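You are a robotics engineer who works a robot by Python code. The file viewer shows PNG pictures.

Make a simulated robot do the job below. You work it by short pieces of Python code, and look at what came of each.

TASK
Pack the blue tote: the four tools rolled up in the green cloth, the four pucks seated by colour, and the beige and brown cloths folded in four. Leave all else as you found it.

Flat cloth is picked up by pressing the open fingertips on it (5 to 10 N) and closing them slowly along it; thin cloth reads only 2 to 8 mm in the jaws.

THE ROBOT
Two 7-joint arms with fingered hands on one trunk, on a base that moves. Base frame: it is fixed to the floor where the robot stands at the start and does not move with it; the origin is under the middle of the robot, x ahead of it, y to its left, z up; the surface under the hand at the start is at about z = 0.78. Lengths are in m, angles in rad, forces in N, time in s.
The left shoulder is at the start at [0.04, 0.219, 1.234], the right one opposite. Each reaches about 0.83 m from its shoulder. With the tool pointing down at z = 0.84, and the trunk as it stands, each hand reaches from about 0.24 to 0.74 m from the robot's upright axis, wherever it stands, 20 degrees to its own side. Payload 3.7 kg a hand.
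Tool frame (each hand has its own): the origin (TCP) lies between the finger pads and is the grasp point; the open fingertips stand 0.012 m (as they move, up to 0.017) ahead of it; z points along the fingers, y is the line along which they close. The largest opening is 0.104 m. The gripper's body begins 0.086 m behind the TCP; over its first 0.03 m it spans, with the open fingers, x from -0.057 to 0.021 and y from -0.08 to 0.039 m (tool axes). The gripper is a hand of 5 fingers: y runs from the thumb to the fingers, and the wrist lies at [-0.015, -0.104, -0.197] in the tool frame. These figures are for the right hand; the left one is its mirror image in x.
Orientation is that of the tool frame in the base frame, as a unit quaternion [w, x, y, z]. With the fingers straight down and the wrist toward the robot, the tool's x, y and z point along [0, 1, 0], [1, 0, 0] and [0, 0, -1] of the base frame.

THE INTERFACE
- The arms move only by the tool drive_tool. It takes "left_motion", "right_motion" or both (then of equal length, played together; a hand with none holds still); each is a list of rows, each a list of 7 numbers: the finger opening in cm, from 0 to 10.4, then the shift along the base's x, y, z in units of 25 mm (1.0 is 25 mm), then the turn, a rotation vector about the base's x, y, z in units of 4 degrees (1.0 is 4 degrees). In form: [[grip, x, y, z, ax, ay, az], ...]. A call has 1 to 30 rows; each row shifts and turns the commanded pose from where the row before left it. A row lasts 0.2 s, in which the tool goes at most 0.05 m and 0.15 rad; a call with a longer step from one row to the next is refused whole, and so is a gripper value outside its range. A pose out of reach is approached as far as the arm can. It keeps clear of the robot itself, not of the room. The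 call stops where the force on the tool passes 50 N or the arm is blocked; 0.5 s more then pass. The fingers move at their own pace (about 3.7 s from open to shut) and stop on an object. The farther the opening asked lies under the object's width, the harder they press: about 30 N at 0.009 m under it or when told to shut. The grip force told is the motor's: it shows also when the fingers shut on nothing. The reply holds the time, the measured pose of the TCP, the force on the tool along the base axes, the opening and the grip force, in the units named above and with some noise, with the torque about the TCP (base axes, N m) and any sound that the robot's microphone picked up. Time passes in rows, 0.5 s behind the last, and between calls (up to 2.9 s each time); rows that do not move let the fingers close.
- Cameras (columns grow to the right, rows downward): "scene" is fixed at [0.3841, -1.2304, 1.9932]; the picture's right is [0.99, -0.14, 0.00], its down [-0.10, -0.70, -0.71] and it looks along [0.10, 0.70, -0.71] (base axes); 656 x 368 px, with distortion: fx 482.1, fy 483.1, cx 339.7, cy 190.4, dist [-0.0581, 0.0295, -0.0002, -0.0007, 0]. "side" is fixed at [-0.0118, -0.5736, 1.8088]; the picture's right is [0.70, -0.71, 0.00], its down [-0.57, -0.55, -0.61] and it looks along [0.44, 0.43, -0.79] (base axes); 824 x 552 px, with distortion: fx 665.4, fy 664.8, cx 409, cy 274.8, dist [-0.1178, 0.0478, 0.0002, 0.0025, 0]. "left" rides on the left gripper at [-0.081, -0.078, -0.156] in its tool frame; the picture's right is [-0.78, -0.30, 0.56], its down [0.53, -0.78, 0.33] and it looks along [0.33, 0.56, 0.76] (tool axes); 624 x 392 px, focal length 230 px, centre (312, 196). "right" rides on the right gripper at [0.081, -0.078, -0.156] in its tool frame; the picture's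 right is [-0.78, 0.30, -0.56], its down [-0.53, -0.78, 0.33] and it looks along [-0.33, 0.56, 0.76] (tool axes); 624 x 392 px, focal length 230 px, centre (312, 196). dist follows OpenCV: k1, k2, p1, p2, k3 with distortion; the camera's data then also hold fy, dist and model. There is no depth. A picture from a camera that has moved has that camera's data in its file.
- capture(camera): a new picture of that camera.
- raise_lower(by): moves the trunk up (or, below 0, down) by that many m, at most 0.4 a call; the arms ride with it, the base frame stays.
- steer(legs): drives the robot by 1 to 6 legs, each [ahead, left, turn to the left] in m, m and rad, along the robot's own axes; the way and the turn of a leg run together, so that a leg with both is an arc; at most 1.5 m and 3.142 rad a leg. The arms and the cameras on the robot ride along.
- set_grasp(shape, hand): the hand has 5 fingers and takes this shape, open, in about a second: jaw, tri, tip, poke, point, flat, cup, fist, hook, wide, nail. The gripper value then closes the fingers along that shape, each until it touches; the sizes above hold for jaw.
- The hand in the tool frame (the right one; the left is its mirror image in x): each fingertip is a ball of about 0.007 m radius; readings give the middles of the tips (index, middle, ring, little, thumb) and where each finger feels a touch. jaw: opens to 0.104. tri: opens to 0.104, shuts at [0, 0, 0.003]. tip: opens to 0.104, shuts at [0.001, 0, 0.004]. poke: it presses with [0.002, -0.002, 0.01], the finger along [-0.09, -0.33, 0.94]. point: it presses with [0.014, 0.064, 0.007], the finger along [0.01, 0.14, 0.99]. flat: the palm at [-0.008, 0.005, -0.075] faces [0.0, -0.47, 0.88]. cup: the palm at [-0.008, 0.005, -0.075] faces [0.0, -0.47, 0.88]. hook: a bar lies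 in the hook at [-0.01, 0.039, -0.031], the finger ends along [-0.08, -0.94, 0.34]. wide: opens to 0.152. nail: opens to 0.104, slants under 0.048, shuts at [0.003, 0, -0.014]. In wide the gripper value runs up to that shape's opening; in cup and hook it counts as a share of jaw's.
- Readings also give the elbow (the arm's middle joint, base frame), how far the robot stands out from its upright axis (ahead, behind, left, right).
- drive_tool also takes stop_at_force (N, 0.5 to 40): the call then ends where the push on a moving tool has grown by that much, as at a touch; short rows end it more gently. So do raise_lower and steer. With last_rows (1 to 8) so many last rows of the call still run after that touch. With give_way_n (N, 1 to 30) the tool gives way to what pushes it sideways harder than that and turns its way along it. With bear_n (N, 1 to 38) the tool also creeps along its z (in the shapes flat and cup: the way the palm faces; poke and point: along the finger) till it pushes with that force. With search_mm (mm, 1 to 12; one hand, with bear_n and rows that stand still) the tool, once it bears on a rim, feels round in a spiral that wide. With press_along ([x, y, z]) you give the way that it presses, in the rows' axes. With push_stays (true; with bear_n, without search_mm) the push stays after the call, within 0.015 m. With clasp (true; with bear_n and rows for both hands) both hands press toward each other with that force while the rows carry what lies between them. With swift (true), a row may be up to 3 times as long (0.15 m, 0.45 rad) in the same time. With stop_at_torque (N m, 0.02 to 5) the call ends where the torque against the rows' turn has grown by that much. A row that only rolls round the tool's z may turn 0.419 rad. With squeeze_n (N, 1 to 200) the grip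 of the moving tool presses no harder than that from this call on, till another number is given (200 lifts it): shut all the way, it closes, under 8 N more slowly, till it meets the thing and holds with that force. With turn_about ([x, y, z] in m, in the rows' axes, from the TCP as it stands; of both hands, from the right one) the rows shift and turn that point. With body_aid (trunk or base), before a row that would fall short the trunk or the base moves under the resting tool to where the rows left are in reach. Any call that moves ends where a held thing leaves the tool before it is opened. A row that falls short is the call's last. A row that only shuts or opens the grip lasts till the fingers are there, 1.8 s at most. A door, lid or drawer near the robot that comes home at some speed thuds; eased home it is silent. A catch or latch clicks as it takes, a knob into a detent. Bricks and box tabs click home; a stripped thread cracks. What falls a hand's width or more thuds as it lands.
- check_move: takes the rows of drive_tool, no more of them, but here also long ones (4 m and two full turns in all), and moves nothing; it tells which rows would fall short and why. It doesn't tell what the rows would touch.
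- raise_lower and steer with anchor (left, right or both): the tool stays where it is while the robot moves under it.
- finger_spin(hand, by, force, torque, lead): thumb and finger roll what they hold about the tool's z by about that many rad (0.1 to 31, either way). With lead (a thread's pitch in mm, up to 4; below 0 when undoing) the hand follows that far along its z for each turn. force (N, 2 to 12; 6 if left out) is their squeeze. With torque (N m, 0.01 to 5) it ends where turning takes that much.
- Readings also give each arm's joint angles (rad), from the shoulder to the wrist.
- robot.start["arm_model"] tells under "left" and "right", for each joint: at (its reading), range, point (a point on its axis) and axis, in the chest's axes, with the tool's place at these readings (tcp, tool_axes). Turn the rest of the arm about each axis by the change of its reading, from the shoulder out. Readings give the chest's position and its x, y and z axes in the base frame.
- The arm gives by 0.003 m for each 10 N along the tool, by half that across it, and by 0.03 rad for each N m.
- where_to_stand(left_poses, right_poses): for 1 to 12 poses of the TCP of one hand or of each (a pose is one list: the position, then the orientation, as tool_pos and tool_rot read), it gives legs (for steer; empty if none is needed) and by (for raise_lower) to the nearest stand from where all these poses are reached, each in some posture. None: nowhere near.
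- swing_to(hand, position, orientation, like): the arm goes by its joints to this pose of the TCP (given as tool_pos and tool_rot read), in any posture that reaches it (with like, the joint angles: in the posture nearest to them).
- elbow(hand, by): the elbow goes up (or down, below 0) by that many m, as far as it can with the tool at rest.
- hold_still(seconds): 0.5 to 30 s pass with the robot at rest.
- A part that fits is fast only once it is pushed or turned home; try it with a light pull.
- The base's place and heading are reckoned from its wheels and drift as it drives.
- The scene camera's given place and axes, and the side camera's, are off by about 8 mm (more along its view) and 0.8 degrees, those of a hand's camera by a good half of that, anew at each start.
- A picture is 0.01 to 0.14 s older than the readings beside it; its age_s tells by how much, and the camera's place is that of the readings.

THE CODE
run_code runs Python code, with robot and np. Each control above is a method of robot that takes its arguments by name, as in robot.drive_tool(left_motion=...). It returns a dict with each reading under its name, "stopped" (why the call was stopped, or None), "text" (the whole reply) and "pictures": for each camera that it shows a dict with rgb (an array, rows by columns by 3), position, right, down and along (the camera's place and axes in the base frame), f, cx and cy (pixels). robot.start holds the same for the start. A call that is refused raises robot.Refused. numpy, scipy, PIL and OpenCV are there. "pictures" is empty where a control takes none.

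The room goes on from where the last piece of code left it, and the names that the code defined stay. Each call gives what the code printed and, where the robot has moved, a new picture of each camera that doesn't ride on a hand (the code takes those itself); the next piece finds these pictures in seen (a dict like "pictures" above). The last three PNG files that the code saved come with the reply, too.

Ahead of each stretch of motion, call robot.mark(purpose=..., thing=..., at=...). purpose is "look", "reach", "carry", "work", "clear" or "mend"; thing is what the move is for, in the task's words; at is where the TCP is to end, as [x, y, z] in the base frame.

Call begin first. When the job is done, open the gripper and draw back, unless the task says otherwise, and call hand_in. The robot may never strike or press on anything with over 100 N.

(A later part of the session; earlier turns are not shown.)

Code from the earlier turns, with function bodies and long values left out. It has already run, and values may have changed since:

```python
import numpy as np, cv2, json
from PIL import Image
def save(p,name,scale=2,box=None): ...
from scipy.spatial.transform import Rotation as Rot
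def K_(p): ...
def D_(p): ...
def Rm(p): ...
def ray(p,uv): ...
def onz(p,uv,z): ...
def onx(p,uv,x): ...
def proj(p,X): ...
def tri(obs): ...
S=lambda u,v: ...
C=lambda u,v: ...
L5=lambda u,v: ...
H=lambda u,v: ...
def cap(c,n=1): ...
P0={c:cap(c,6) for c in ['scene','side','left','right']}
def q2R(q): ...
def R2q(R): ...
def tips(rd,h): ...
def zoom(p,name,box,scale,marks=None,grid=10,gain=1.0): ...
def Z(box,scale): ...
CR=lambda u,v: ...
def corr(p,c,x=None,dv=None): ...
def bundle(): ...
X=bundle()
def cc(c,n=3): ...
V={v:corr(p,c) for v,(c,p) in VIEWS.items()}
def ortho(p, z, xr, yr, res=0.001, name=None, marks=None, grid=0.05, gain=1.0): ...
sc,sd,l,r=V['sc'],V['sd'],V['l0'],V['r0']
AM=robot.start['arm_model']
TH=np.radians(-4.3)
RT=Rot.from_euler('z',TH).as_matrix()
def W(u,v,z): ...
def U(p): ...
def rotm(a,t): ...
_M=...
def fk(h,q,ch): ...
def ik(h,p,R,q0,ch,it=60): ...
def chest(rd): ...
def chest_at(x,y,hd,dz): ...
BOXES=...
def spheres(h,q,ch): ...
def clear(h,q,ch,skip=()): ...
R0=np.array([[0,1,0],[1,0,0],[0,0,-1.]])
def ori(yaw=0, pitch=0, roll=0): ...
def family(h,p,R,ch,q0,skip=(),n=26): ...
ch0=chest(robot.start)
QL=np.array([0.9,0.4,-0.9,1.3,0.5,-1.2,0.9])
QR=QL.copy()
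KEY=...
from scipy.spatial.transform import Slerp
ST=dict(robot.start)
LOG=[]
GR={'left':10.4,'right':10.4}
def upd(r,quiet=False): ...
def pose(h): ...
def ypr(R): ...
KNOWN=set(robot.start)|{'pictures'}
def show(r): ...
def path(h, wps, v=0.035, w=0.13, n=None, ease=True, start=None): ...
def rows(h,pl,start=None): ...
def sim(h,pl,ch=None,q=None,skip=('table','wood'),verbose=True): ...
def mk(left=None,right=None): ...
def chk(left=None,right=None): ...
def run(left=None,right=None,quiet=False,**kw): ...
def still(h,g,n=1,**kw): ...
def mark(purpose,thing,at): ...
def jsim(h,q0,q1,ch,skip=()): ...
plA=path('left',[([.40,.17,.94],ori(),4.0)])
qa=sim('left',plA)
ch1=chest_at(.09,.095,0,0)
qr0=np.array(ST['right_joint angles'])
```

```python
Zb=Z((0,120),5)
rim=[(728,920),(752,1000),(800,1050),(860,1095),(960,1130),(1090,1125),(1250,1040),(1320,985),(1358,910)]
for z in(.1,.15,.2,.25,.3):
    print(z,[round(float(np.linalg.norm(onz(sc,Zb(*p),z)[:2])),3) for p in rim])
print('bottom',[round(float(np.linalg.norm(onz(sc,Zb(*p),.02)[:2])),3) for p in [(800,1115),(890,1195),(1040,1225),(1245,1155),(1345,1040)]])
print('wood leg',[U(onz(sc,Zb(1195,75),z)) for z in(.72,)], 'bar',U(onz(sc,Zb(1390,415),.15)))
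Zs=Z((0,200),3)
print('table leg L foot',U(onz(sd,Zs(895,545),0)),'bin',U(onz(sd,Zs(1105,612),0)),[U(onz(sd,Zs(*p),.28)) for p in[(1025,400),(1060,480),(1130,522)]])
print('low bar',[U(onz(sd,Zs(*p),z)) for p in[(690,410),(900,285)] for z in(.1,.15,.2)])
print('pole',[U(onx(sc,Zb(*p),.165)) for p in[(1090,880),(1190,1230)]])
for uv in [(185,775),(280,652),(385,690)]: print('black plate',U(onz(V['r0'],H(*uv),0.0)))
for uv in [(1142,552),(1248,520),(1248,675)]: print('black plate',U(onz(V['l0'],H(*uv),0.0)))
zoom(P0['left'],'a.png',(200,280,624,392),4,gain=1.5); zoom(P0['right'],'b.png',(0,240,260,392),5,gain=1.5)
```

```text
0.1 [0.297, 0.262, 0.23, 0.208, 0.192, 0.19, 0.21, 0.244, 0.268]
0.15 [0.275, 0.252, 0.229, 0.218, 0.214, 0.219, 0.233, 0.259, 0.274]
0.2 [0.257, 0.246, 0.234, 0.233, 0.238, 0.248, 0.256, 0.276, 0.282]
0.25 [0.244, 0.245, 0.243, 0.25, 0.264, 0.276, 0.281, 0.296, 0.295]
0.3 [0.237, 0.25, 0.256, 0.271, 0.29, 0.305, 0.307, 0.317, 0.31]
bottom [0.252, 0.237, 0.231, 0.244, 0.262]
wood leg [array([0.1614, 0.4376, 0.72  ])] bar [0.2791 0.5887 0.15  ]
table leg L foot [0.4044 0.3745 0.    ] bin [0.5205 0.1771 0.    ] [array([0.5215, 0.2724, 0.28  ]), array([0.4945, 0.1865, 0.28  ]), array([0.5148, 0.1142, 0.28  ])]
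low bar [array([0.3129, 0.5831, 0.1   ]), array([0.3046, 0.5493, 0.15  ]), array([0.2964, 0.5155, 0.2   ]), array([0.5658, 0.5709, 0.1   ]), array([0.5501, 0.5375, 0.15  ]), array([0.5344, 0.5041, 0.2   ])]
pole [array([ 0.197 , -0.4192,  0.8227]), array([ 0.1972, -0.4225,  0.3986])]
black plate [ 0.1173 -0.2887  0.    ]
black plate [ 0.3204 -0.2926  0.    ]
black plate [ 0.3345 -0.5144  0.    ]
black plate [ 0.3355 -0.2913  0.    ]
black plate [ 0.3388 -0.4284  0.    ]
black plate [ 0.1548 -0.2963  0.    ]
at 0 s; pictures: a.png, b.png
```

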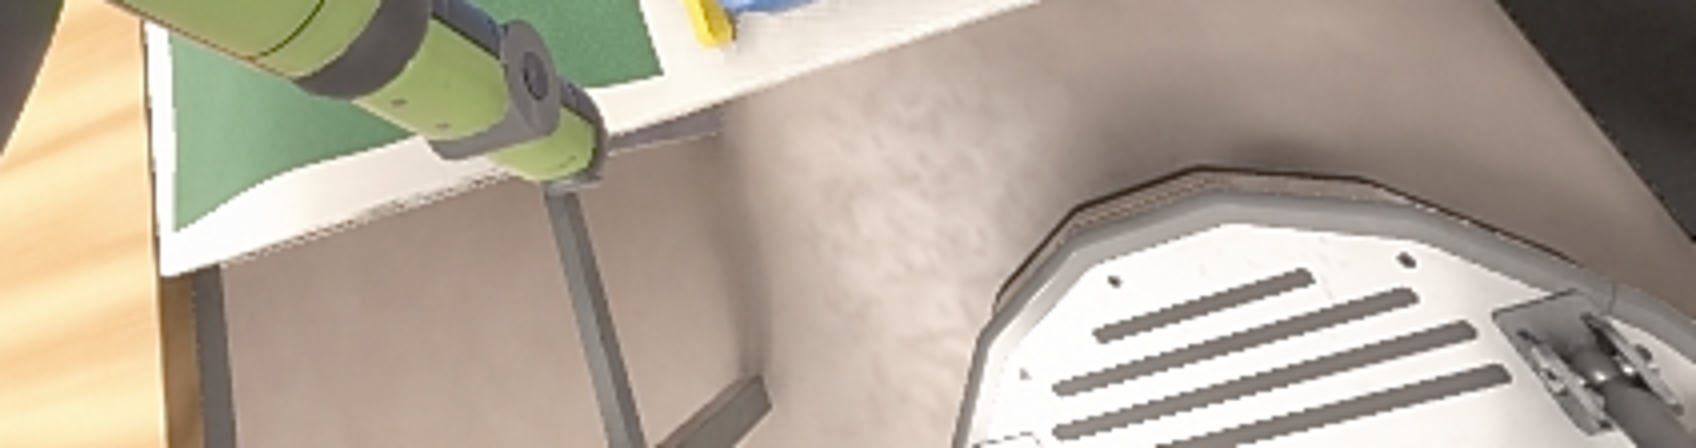

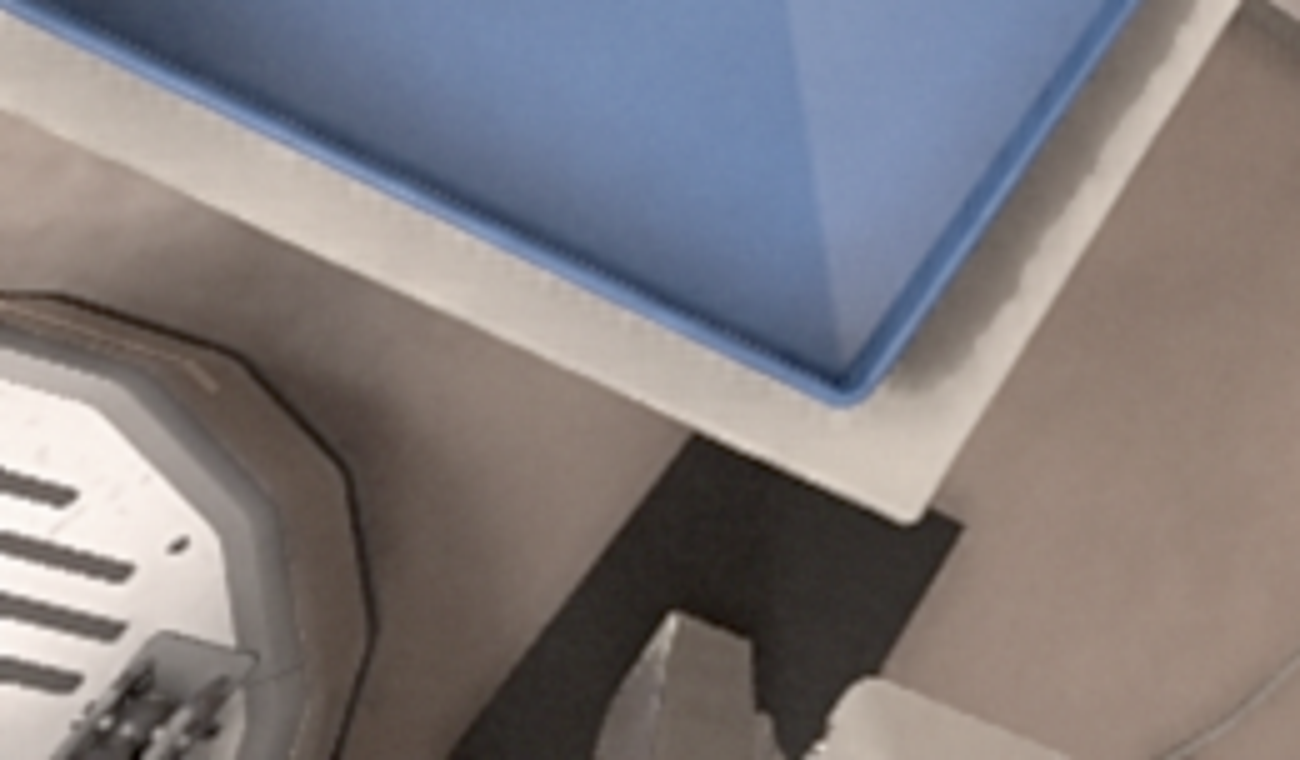

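```python
bD=W(-.12,.23,0); bW=W(.11,.12,0); DZ=-.08
chD=chest_at(bD[0],bD[1],0,0); chD2=chest_at(bD[0],bD[1],0,DZ); chW=chest_at(bW[0],bW[1],0,DZ)
ql0=np.array(ST['left_joint angles'])
print('ride out',min((clear(h,q,chest_at(*(bD[:2]*t),0,0))+(h,t) for t in np.linspace(0.1,1,10) for h,q in(('left',ql0),('right',qr0)))))
tR=W(.47,.085,.875); RR_=ori(80)
for el,q,c in family('right',tR,RR_,chW,QL,n=12)[::2]:
    ride=min(clear('right',q,chest_at(*(bD+(bW-bD)*t)[:2],0,DZ)) for t in np.linspace(0,1,11))
    print(U(el).round(2),q.round(2),c,jsim('right',qr0,q,chD),ride)
tL=W(.60,.34,.86)
pl=path('left',[(tL-(bW-bD)-[0,0,DZ],ori(),5.0)],start=(fk('left',ql0,chD)[:2])); ql1=sim('left',pl,chD,ql0)
print(min(clear('left',ql1,chest_at(*(bD+(bW-bD)*t)[:2],0,DZ)) for t in np.linspace(0,1,11)))
```

```text
ride out (0.017, 'wbox', 'upper', 'right', np.float64(0.1))
[ 0.28 -0.1   0.86] [ 0.31  0.07 -0.23  2.17  0.77 -1.98 -0.6 ] (0.06, 'shelf', 'wrist') ((-0.02, 'wbox', 'elbow', np.float64(0.25), (np.float64(0.31), np.float64(-0.15), np.float64(1.01))), np.float64(0.9)) (0.051, 'shelf', 'wrist')
[ 0.29 -0.14  0.87] [ 0.35  0.2  -0.33  2.17  0.88 -1.86 -0.49] (0.061, 'shelf', 'wrist') ((-0.019, 'wbox', 'elbow', np.float64(0.25), (np.float64(0.31), np.float64(-0.15), np.float64(1.01))), np.float64(0.9)) (0.052, 'shelf', 'wrist')
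[ 0.32 -0.2   0.9 ] [ 0.44  0.41 -0.49  2.17  1.02 -1.67 -0.35] (0.061, 'wbox', 'upper') ((-0.02, 'wbox', 'elbow', np.float64(0.3), (np.float64(0.31), np.float64(-0.14), np.float64(1.0))), np.float64(0.92)) (0.055, 'shelf', 'wrist')
[ 0.34 -0.25  0.94] [ 0.58  0.59 -0.7   2.17  1.12 -1.46 -0.24] (0.015, 'wbox', 'upper') ((-0.018, 'wbox', 'elbow', np.float64(0.35), (np.float64(0.3), np.float64(-0.12), np.float64(0.99))), np.float64(0.93)) (0.015, 'wbox', 'upper')
[ 0.36 -0.28  0.98] [ 0.76  0.73 -0.93  2.17  1.2  -1.27 -0.15] (-0.016, 'wbox', 'upper') ((-0.017, 'wbox', 'elbow', np.float64(0.35), (np.float64(0.31), np.float64(-0.11), np.float64(1.0))), np.float64(0.94)) (-0.016, 'wbox', 'upper')
[ 0.37 -0.29  1.01] [ 0.87  0.78 -1.06  2.17  1.23 -1.17 -0.11] (-0.023, 'wbox', 'upper') ((-0.016, 'wbox', 'elbow', np.float64(0.4), (np.float64(0.31), np.float64(-0.09), np.float64(0.99))), np.float64(0.95)) (-0.023, 'wbox', 'upper')
[ 0.39 -0.3   1.06] [ 1.09  0.84 -1.32  2.17  1.28 -1.   -0.05] (-0.022, 'wbox', 'upper') ((-0.02, 'wbox', 'upper', np.float64(0.5), (np.float64(0.31), np.float64(-0.04), np.float64(0.97))), np.float64(0.95)) (-0.027, 'wbox', 'upper')
[ 0.4 -0.3  1.1] [ 1.33  0.86 -1.59  2.17  1.32 -0.84  0.01] (-0.011, 'wbox', 'upper') ((-0.023, 'wbox', 'upper', np.float64(0.5), (np.float64(0.31), np.float64(-0.03), np.float64(0.98))), np.float64(0.96)) (-0.023, 'wbox', 'upper')
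[ 0.41 -0.3   1.15] [ 1.56  0.83 -1.87  2.17  1.35 -0.68  0.06] (0.001, 'wbox', 'upper') ((-0.024, 'wbox', 'upper', np.float64(0.5), (np.float64(0.32), np.float64(-0.0), np.float64(0.98))), np.float64(0.96)) (-0.012, 'wbox', 'upper')
[ 0.42 -0.28  1.19] [ 1.78  0.76 -2.13  2.17  1.38 -0.5   0.13] (0.015, 'wbox', 'upper') ((-0.025, 'wbox', 'upper', np.float64(0.45), (np.float64(0.33), np.float64(-0.0), np.float64(0.99))), np.float64(0.96)) (0.005, 'wbox', 'upper')
[ 0.43 -0.25  1.24] [ 1.97  0.64 -2.37  2.17  1.38 -0.3   0.23] (0.044, 'wbox', 'upper') ((-0.024, 'wbox', 'upper', np.float64(0.4), (np.float64(0.34), np.float64(-0.0), np.float64(1.0))), np.float64(0.96)) (0.044, 'wbox', 'upper')
 sim left 7 rows worst (0.109, 'shelf', 'hand', 4) ikerr 0.0002 elbow [0.07 0.68 1.1 ] q [ 0.9   0.81 -1.05  1.95  0.65 -1.33  0.93]
(0.031, 'shelf', 'wrist')
at 0 s; pictures: none, as the robot has not moved
```

```python
qr1=family('right',tR,RR_,chW,QL,n=12)[3][1]; print(qr1)
leg=np.array([.146,.425]); res=[]
for u in(-.04,-.08,-.12,-.16,-.2,-.24):
  for v in(.16,.2,.24,.28,.32):
    for hd in(-.3,-.15,0,.15,.3):
        b=W(u,v,0); c=jsim('right',qr0,qr1,chest_at(b[0],b[1],hd,0))[0][0]
        dl=min(np.linalg.norm(np.array([u,v])*(1-t)+np.array([.11,.12])*t-leg) for t in np.linspace(0,1,11))
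        if c>.025 and dl>.285: res.append((round(np.hypot(u,v)+np.hypot(u-.11,v-.12)+.5*abs(hd),3),u,v,hd,c,round(dl,3)))
for x in sorted(res)[:14]: print(x)
```

```text
[ 0.3913  0.3083 -0.4056  2.1703  0.9528 -1.7667 -0.4163]
(np.float64(0.693), -0.2, 0.28, 0, 0.053, np.float64(0.288))
(np.float64(0.709), -0.24, 0.24, 0, 0.042, np.float64(0.3))
(np.float64(0.72), -0.2, 0.24, -0.15, 0.04, np.float64(0.298))
(np.float64(0.754), -0.24, 0.28, 0, 0.071, np.float64(0.293))
(np.float64(0.768), -0.2, 0.28, -0.15, 0.078, np.float64(0.288))
(np.float64(0.768), -0.2, 0.28, 0.15, 0.047, np.float64(0.288))
(np.float64(0.784), -0.24, 0.24, -0.15, 0.057, np.float64(0.3))
(np.float64(0.784), -0.24, 0.24, 0.15, 0.031, np.float64(0.3))
(np.float64(0.829), -0.24, 0.28, -0.15, 0.092, np.float64(0.293))
(np.float64(0.829), -0.24, 0.28, 0.15, 0.066, np.float64(0.293))
(np.float64(0.843), -0.2, 0.28, -0.3, 0.057, np.float64(0.288))
(np.float64(0.843), -0.2, 0.28, 0.3, 0.039, np.float64(0.288))
(np.float64(0.859), -0.24, 0.24, 0.3, 0.027, np.float64(0.3))
(np.float64(0.904), -0.24, 0.28, -0.3, 0.057, np.float64(0.293))
at 0 s; pictures: none, as the robot has not moved
```

```python
bD=W(-.20,.28,0)
mark('reach','the tools (room to bring the right elbow down past the white box)',np.array(ST['right_tool_pos'])+bD)
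r=upd(robot.steer(legs=[[float(bD[0]),float(bD[1]),0]]))
print(ST['stands out'],ST['chest position'])
print(jsim('right',np.array(ST['right_joint angles']),qr1,chest(ST)))
```

```text
t 2.8 stopped: None | base [-0.1806, 0.2999, 0.002] chest z 1.2337
  left uvz [0.2193 0.3472 1.002 ] ypr [4.9 0.1 0.2] F [-0.3, -0.1, -0.1] w 0.1036 gf 0.0 elb [0.07 0.62 1.09] q [ 1.03  0.37 -1.14  2.13  0.53 -1.92  1.31] (0.196, 'shelf', 'knuckle')
  right uvz [ 0.2913 -0.0346  1.0935] ypr [ 4.7  0.4 -0.2] F [0.0, 0.1, -0.2] w 0.1036 gf 0.0 elb [-0.05 -0.22  1.33] q [-0.5   1.91  0.52  2.02  1.39 -0.92  0.77] (0.119, 'wbox', 'elbow')
[0.54, 0.29, 0.38, 0.59] [-0.1809, 0.2958, 1.2337]
((0.056, 'wbox', 'elbow', np.float64(0.25), (np.float64(0.23), np.float64(-0.09), np.float64(1.02))), np.float64(0.91))
at 3 s; pictures: scene, side
```

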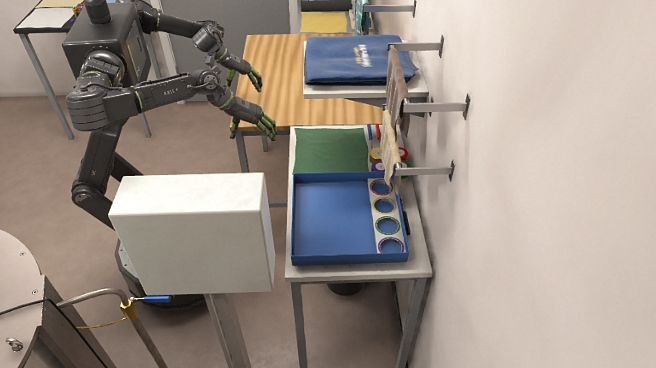

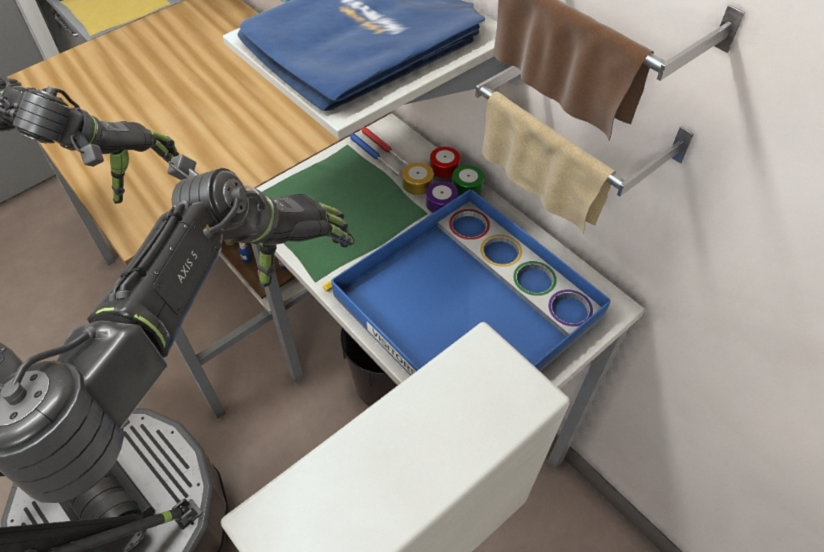

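```python
P1={c:cap(c,5) for c in ['scene','side','left','right']}; ST1=dict(ST)
bD=np.r_[ST['robot x, y, heading'][:2],0]; off=(bW-bD)+[0,0,DZ]
pl=path('left',[(tL-off,ori(),6.5)]); chk(pl)
mark('reach','blue and red tools',tL-off); r=run(pl)
a=zoom(P1['left'],None,(0,0,624,392),1.4);b=zoom(P1['right'],None,(0,0,624,392),1.4)
Image.fromarray(np.hstack([a,b])).save('a.png')
```

```text
sim left 7 rows worst (0.177, 'shelf', 'knuckle', 3) ikerr 0.0002 elbow [-0.01  0.74  1.1 ] q [ 0.9   0.81 -1.05  1.94  0.65 -1.32  0.92]
 check: ['every row is in reach']
t 5.3 stopped: None | base [-0.1805, 0.2999, 0.002] chest z 1.234
  left uvz [0.2869 0.5055 0.9411] ypr [ 0.  -0.2 -0.2] F [-0.1, 0.1, -0.1] w 0.0668 gf 0.0 elb [-0.01  0.74  1.1 ] q [ 0.9   0.82 -1.04  1.96  0.65 -1.33  0.92] (0.193, 'shelf', 'knuckle')
  right uvz [ 0.2921 -0.0354  1.0924] ypr [ 4.6  0.3 -0.2] F [0.2, 0.0, 0.1] w 0.1036 gf 0.1 elb [-0.05 -0.22  1.33] q [-0.5   1.91  0.51  2.02  1.39 -0.92  0.77] (0.119, 'wbox', 'elbow')
   {"left joints allow a turn about the tool's z of": [3.491, -2.094]}
at 5 s; pictures: scene, side, a.png
```

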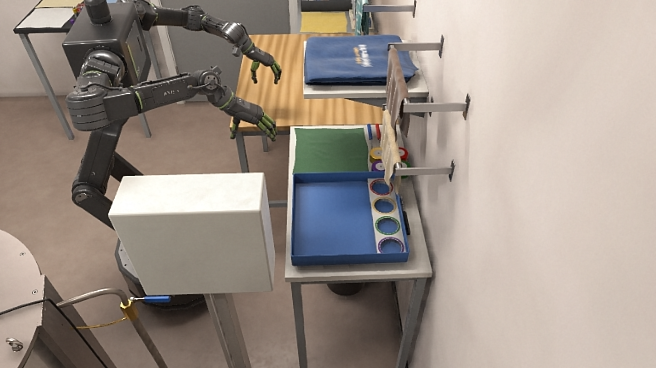

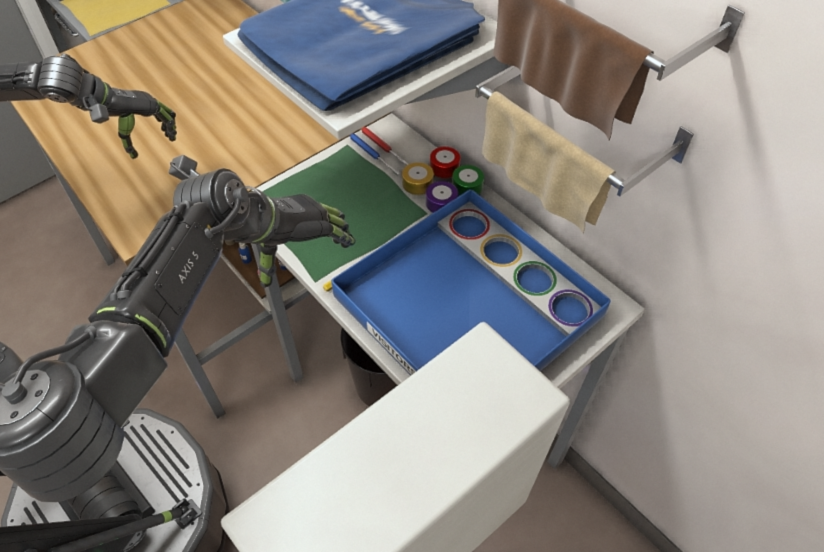

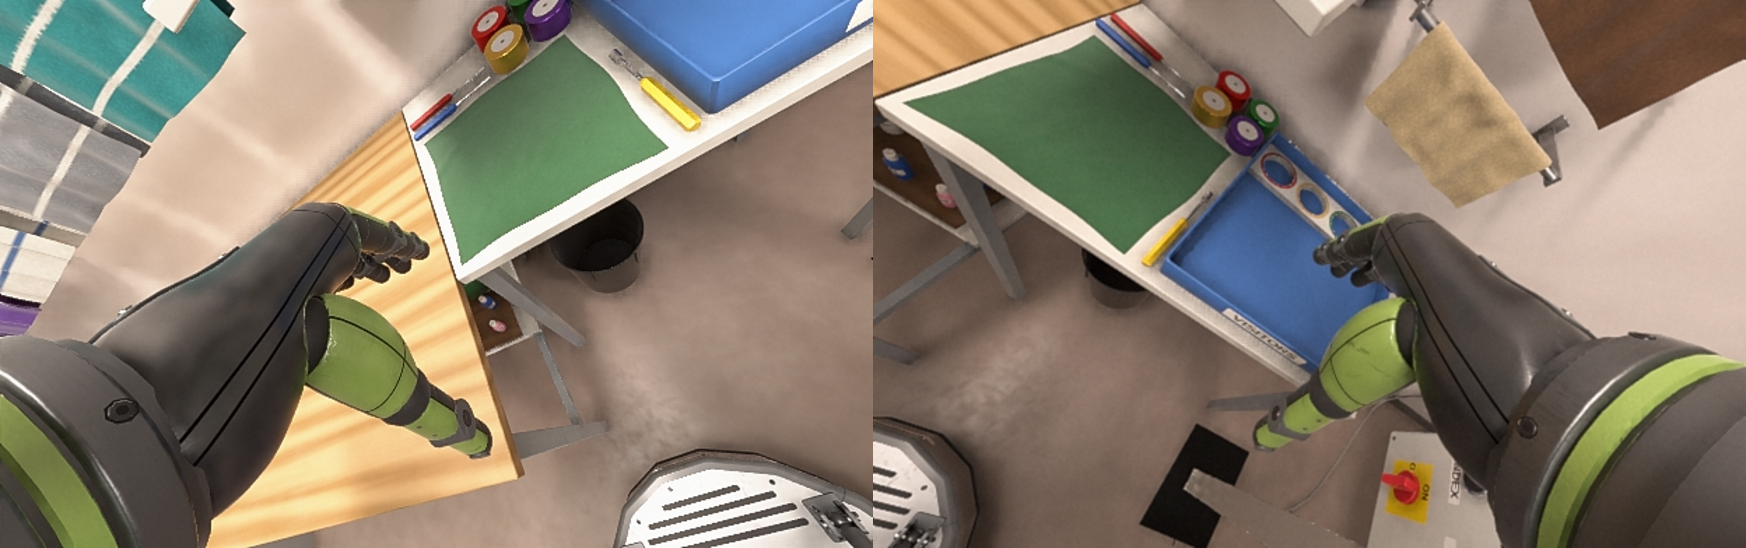

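```python
def onv(p,uv,v):
    o,d=ray(p,uv); n=RT[:,1]; return o+d*(v-o@n)/(d@n)
def onu(p,uv,u):
    o,d=ray(p,uv); n=RT[:,0]; return o+d*(u-o@n)/(d@n)
r1=corr(P1['right'],'right'); sw=U(onv(r1,(379,348),-.315)); print('switch',sw)
BOXES['switch']=((sw[0]-.04,-.33,sw[2]-.05),(sw[0]+.04,-.285,sw[2]+.05))
ch=chest(ST); pt=tR-off
q1,e=ik('right',pt,RR_,qr1,ch); print(q1,e,jsim('right',np.array(ST['right_joint angles']),q1,ch))
mark('reach','yellow tool',pt)
r=upd(robot.swing_to(hand='right',position=[float(x) for x in pt],orientation=R2q(RR_),like=[float(x) for x in q1]))
```

```text
switch [ 0.2871 -0.315   0.9264]
[ 0.3967  0.3032 -0.4107  2.1653  0.9463 -1.7655 -0.4142] 7.802224825492754e-06 ((0.056, 'wbox', 'elbow', np.float64(0.25), (np.float64(0.23), np.float64(-0.09), np.float64(1.02))), np.float64(0.91))
t 9.3 stopped: None | base [-0.1805, 0.2999, 0.002] chest z 1.2339
  left uvz [0.2868 0.5061 0.9407] ypr [ 0.1 -0.2 -0.2] F [-0.1, -0.2, -0.4] w 0.0668 gf 0.1 elb [-0.01  0.74  1.1 ] q [ 0.9   0.82 -1.04  1.96  0.65 -1.33  0.92] (0.194, 'shelf', 'knuckle')
  right uvz [0.1571 0.2506 0.9549] ypr [79.9 -0.3  0.2] F [0.1, 0.4, -0.3] w 0.1036 gf 0.0 elb [ 0.01 -0.05  0.98] q [ 0.48  0.44 -0.54  2.17  1.03 -1.63 -0.31] (0.218, 'wbox', 'upper')
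at 9 s; pictures: scene, side
```

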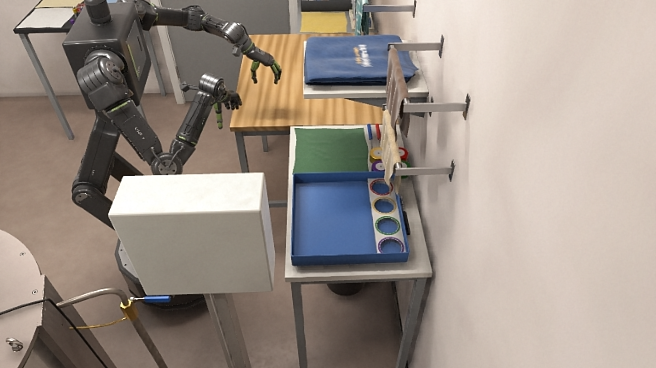

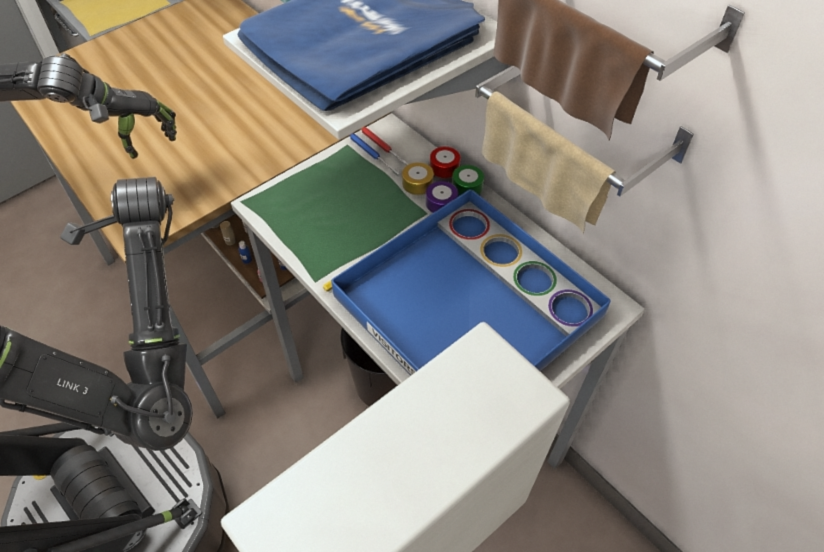

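```python
bW=W(.11,.13,0)
mark('reach','yellow tool',pose('right')[0]+[0,0,DZ])
r=upd(robot.elbow(hand='right',by=-.035))
r=upd(robot.raise_lower(by=DZ))
print(ST['chest position'],ST['stands out'])
for h in GR: print(h,min(clear(h,ST[h+'_joint angles'],chest_at(*(bD+(bW-bD)*t)[:2],0,DZ))+(t,) for t in np.linspace(0,1,21)))
```

```text
t 10.2 stopped: None | base [-0.1805, 0.2999, 0.002] chest z 1.234
  left uvz [0.2869 0.5069 0.941 ] ypr [ 0.1 -0.1 -0.3] F [-0.3, 0.0, -0.5] w 0.0668 gf 0.0 elb [-0.01  0.74  1.1 ] q [ 0.9   0.82 -1.04  1.96  0.65 -1.33  0.92] (0.194, 'shelf', 'knuckle')
  right uvz [0.1569 0.2516 0.9547] ypr [79.9  0.1 -0.1] F [0.0, 0.4, -0.2] w 0.1036 gf 0.0 elb [-0.02  0.02  0.95] q [ 0.36  0.21 -0.34  2.18  0.88 -1.85 -0.47] (0.238, 'shelf', 'wrist')
t 11.8 stopped: None | base [-0.1806, 0.2999, 0.002] chest z 1.1543
  left uvz [0.2872 0.5061 0.8622] ypr [ 0.  -0.2 -0.2] F [-0.2, 0.1, -0.3] w 0.0668 gf 0.0 elb [-0.01  0.74  1.02] q [ 0.91  0.82 -1.04  1.95  0.66 -1.33  0.93] (0.242, 'shelf', 'cam')
  right uvz [0.1575 0.2503 0.8758] ypr [80.   0.  -0.1] F [0.1, 0.3, -0.3] w 0.1036 gf 0.0 elb [-0.02  0.02  0.87] q [ 0.36  0.21 -0.34  2.17  0.88 -1.85 -0.48] (0.247, 'shelf', 'wrist')
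[-0.1809, 0.2974, 1.1543] [0.58, 0.35, 0.51, 0.34]
left (0.028, 'shelf', 'wrist', np.float64(0.8))
right (0.043, 'shelf', 'wrist', np.float64(0.9))
at 12 s; pictures: scene, side
```

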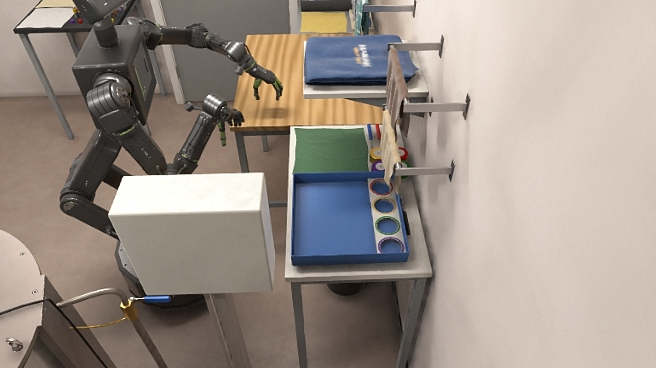

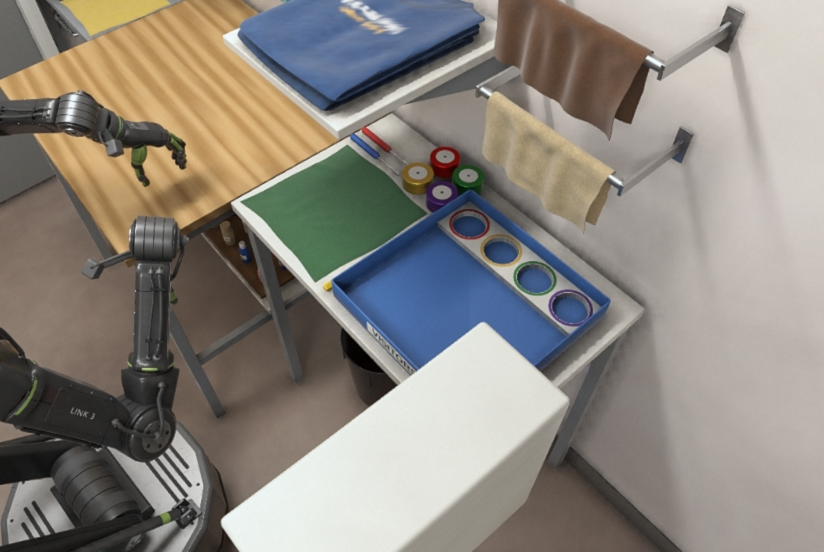

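```python
BOXES.update({'toteN':((.400,-.291,.778),(.405,.075,.828)),'toteL':((.400,.070,.778),(.756,.075,.828)),'toteF':((.751,-.291,.778),(.756,.075,.828)),'toteR':((.400,-.291,.778),(.756,-.286,.828))})
def steer_to(u,v,hd=0,**kw):
    x,y,h0=ST['robot x, y, heading']; d=W(u,v,0)[:2]-[x,y]; hm=h0
    c,s=np.cos(hm),np.sin(hm); return upd(robot.steer(legs=[[float(c*d[0]+s*d[1]),float(-s*d[0]+c*d[1]),0.0]],**kw))
mark('reach','the tools',pose('left')[0]+bW-bD)
r=steer_to(.11,.13)
P2={c:cap(c,4) for c in ['scene','side','left','right']}; ST2=dict(ST)
zoom(P2['left'],'a.png',(0,0,624,392),2.5); zoom(P2['right'],'b.png',(0,0,624,392),2.5)
```

```text
t 14.6 stopped: None | base [0.1195, 0.1144, 0.008] chest z 1.1545
  left uvz [0.6012 0.343  0.8611] ypr [ 0.  -0.2 -0.2] F [0.0, -0.1, -0.2] w 0.0668 gf 0.1 elb [0.3  0.58 1.02] q [ 0.9   0.82 -1.05  1.95  0.66 -1.32  0.93] (0.029, 'shelf', 'wrist')
  right uvz [0.4716 0.0875 0.8753] ypr [79.9  0.  -0.1] F [0.1, 0.5, -0.4] w 0.1036 gf 0.0 elb [ 0.3  -0.15  0.87] q [ 0.36  0.21 -0.34  2.17  0.88 -1.85 -0.48] (0.04, 'toteN', 'elbow')
at 15 s; pictures: scene, side, a.png, b.png
```

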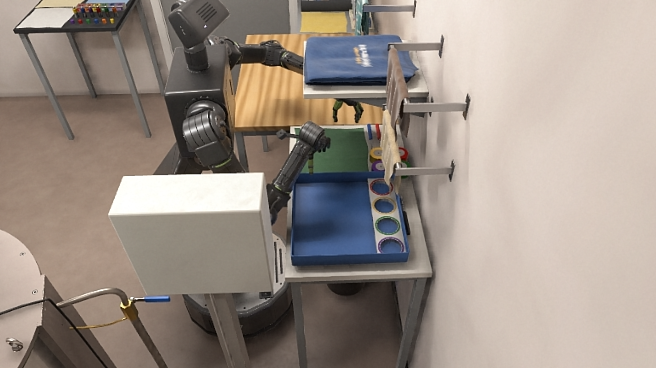

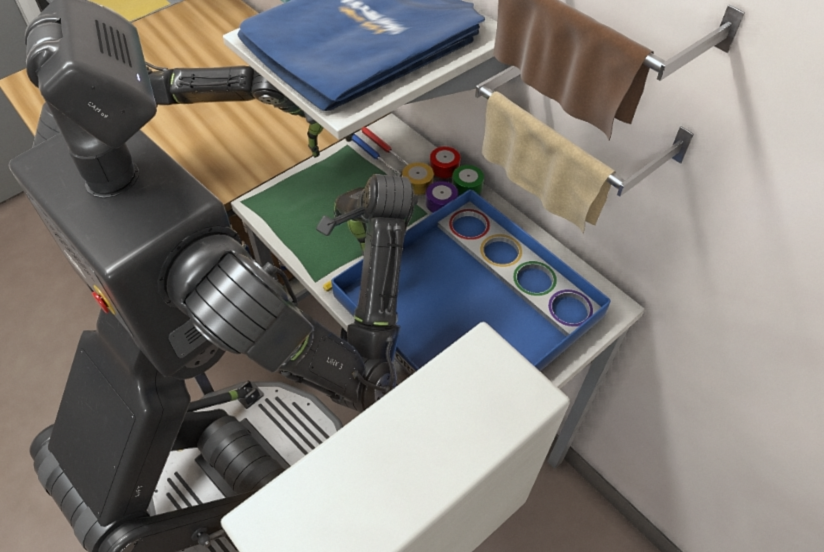

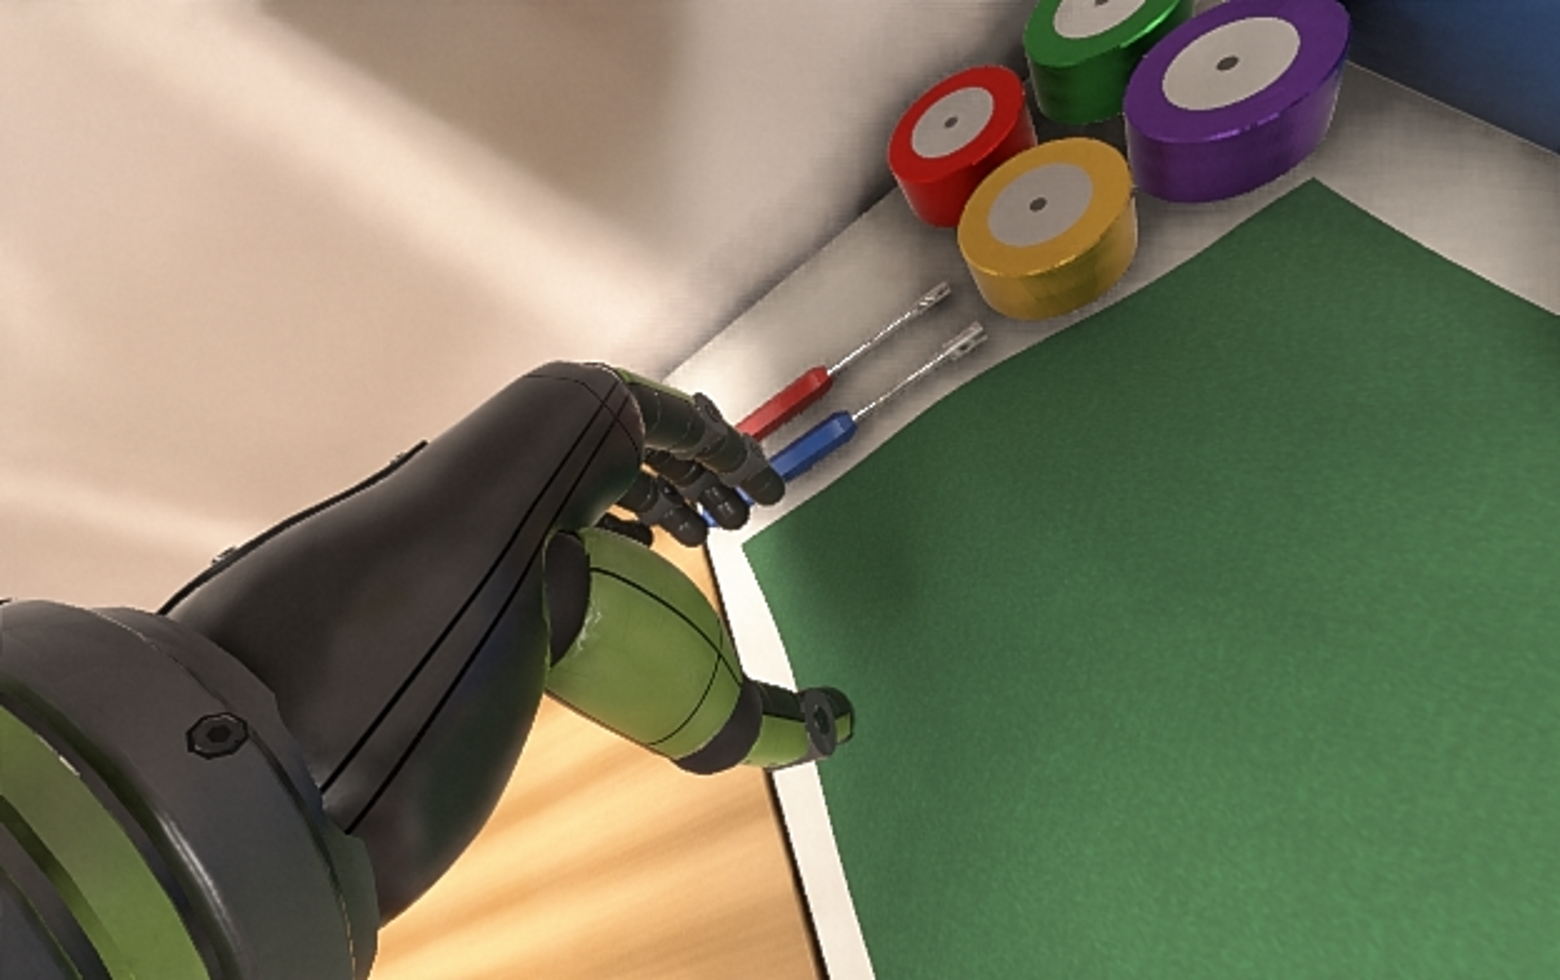

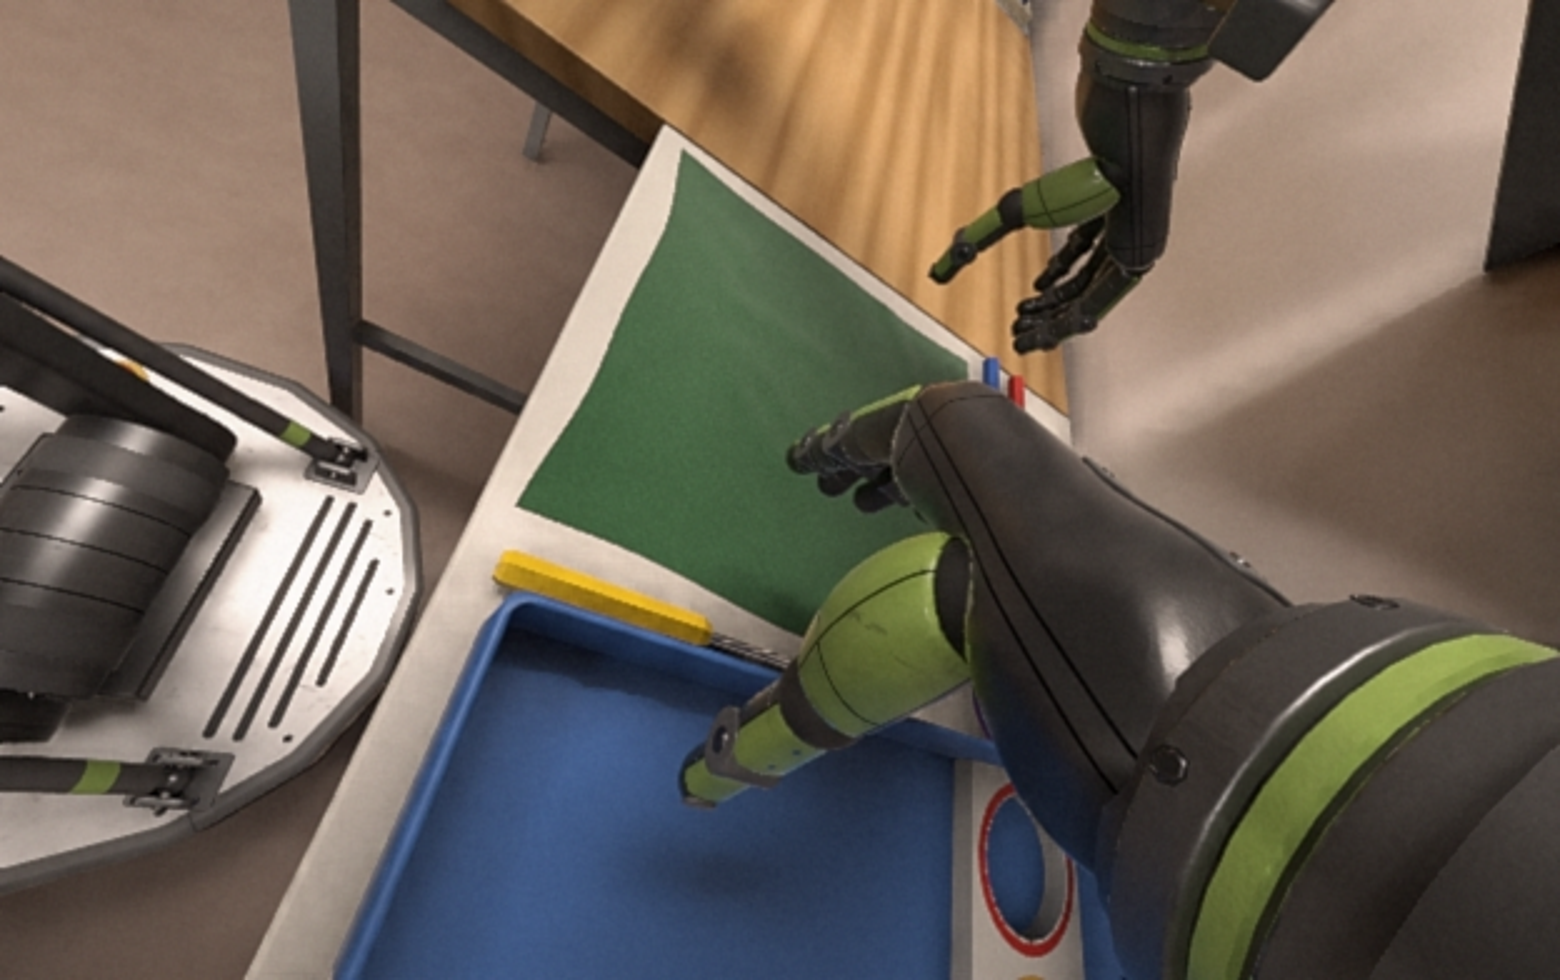

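```python
zoom(P2['left'],'a.png',(260,0,560,240),5,gain=1.2); zoom(P2['right'],'b.png',(170,40,430,300),5,gain=1.2)
a=zoom(P1['left'],None,(280,0,530,210),4);b=zoom(P1['right'],None,(0,0,330,210),4,gain=1.2)
Image.fromarray(np.hstack([a,b])).resize((1856,672)).save('c.png')
```

```text
at 15 s; pictures: a.png, b.png, c.png
```

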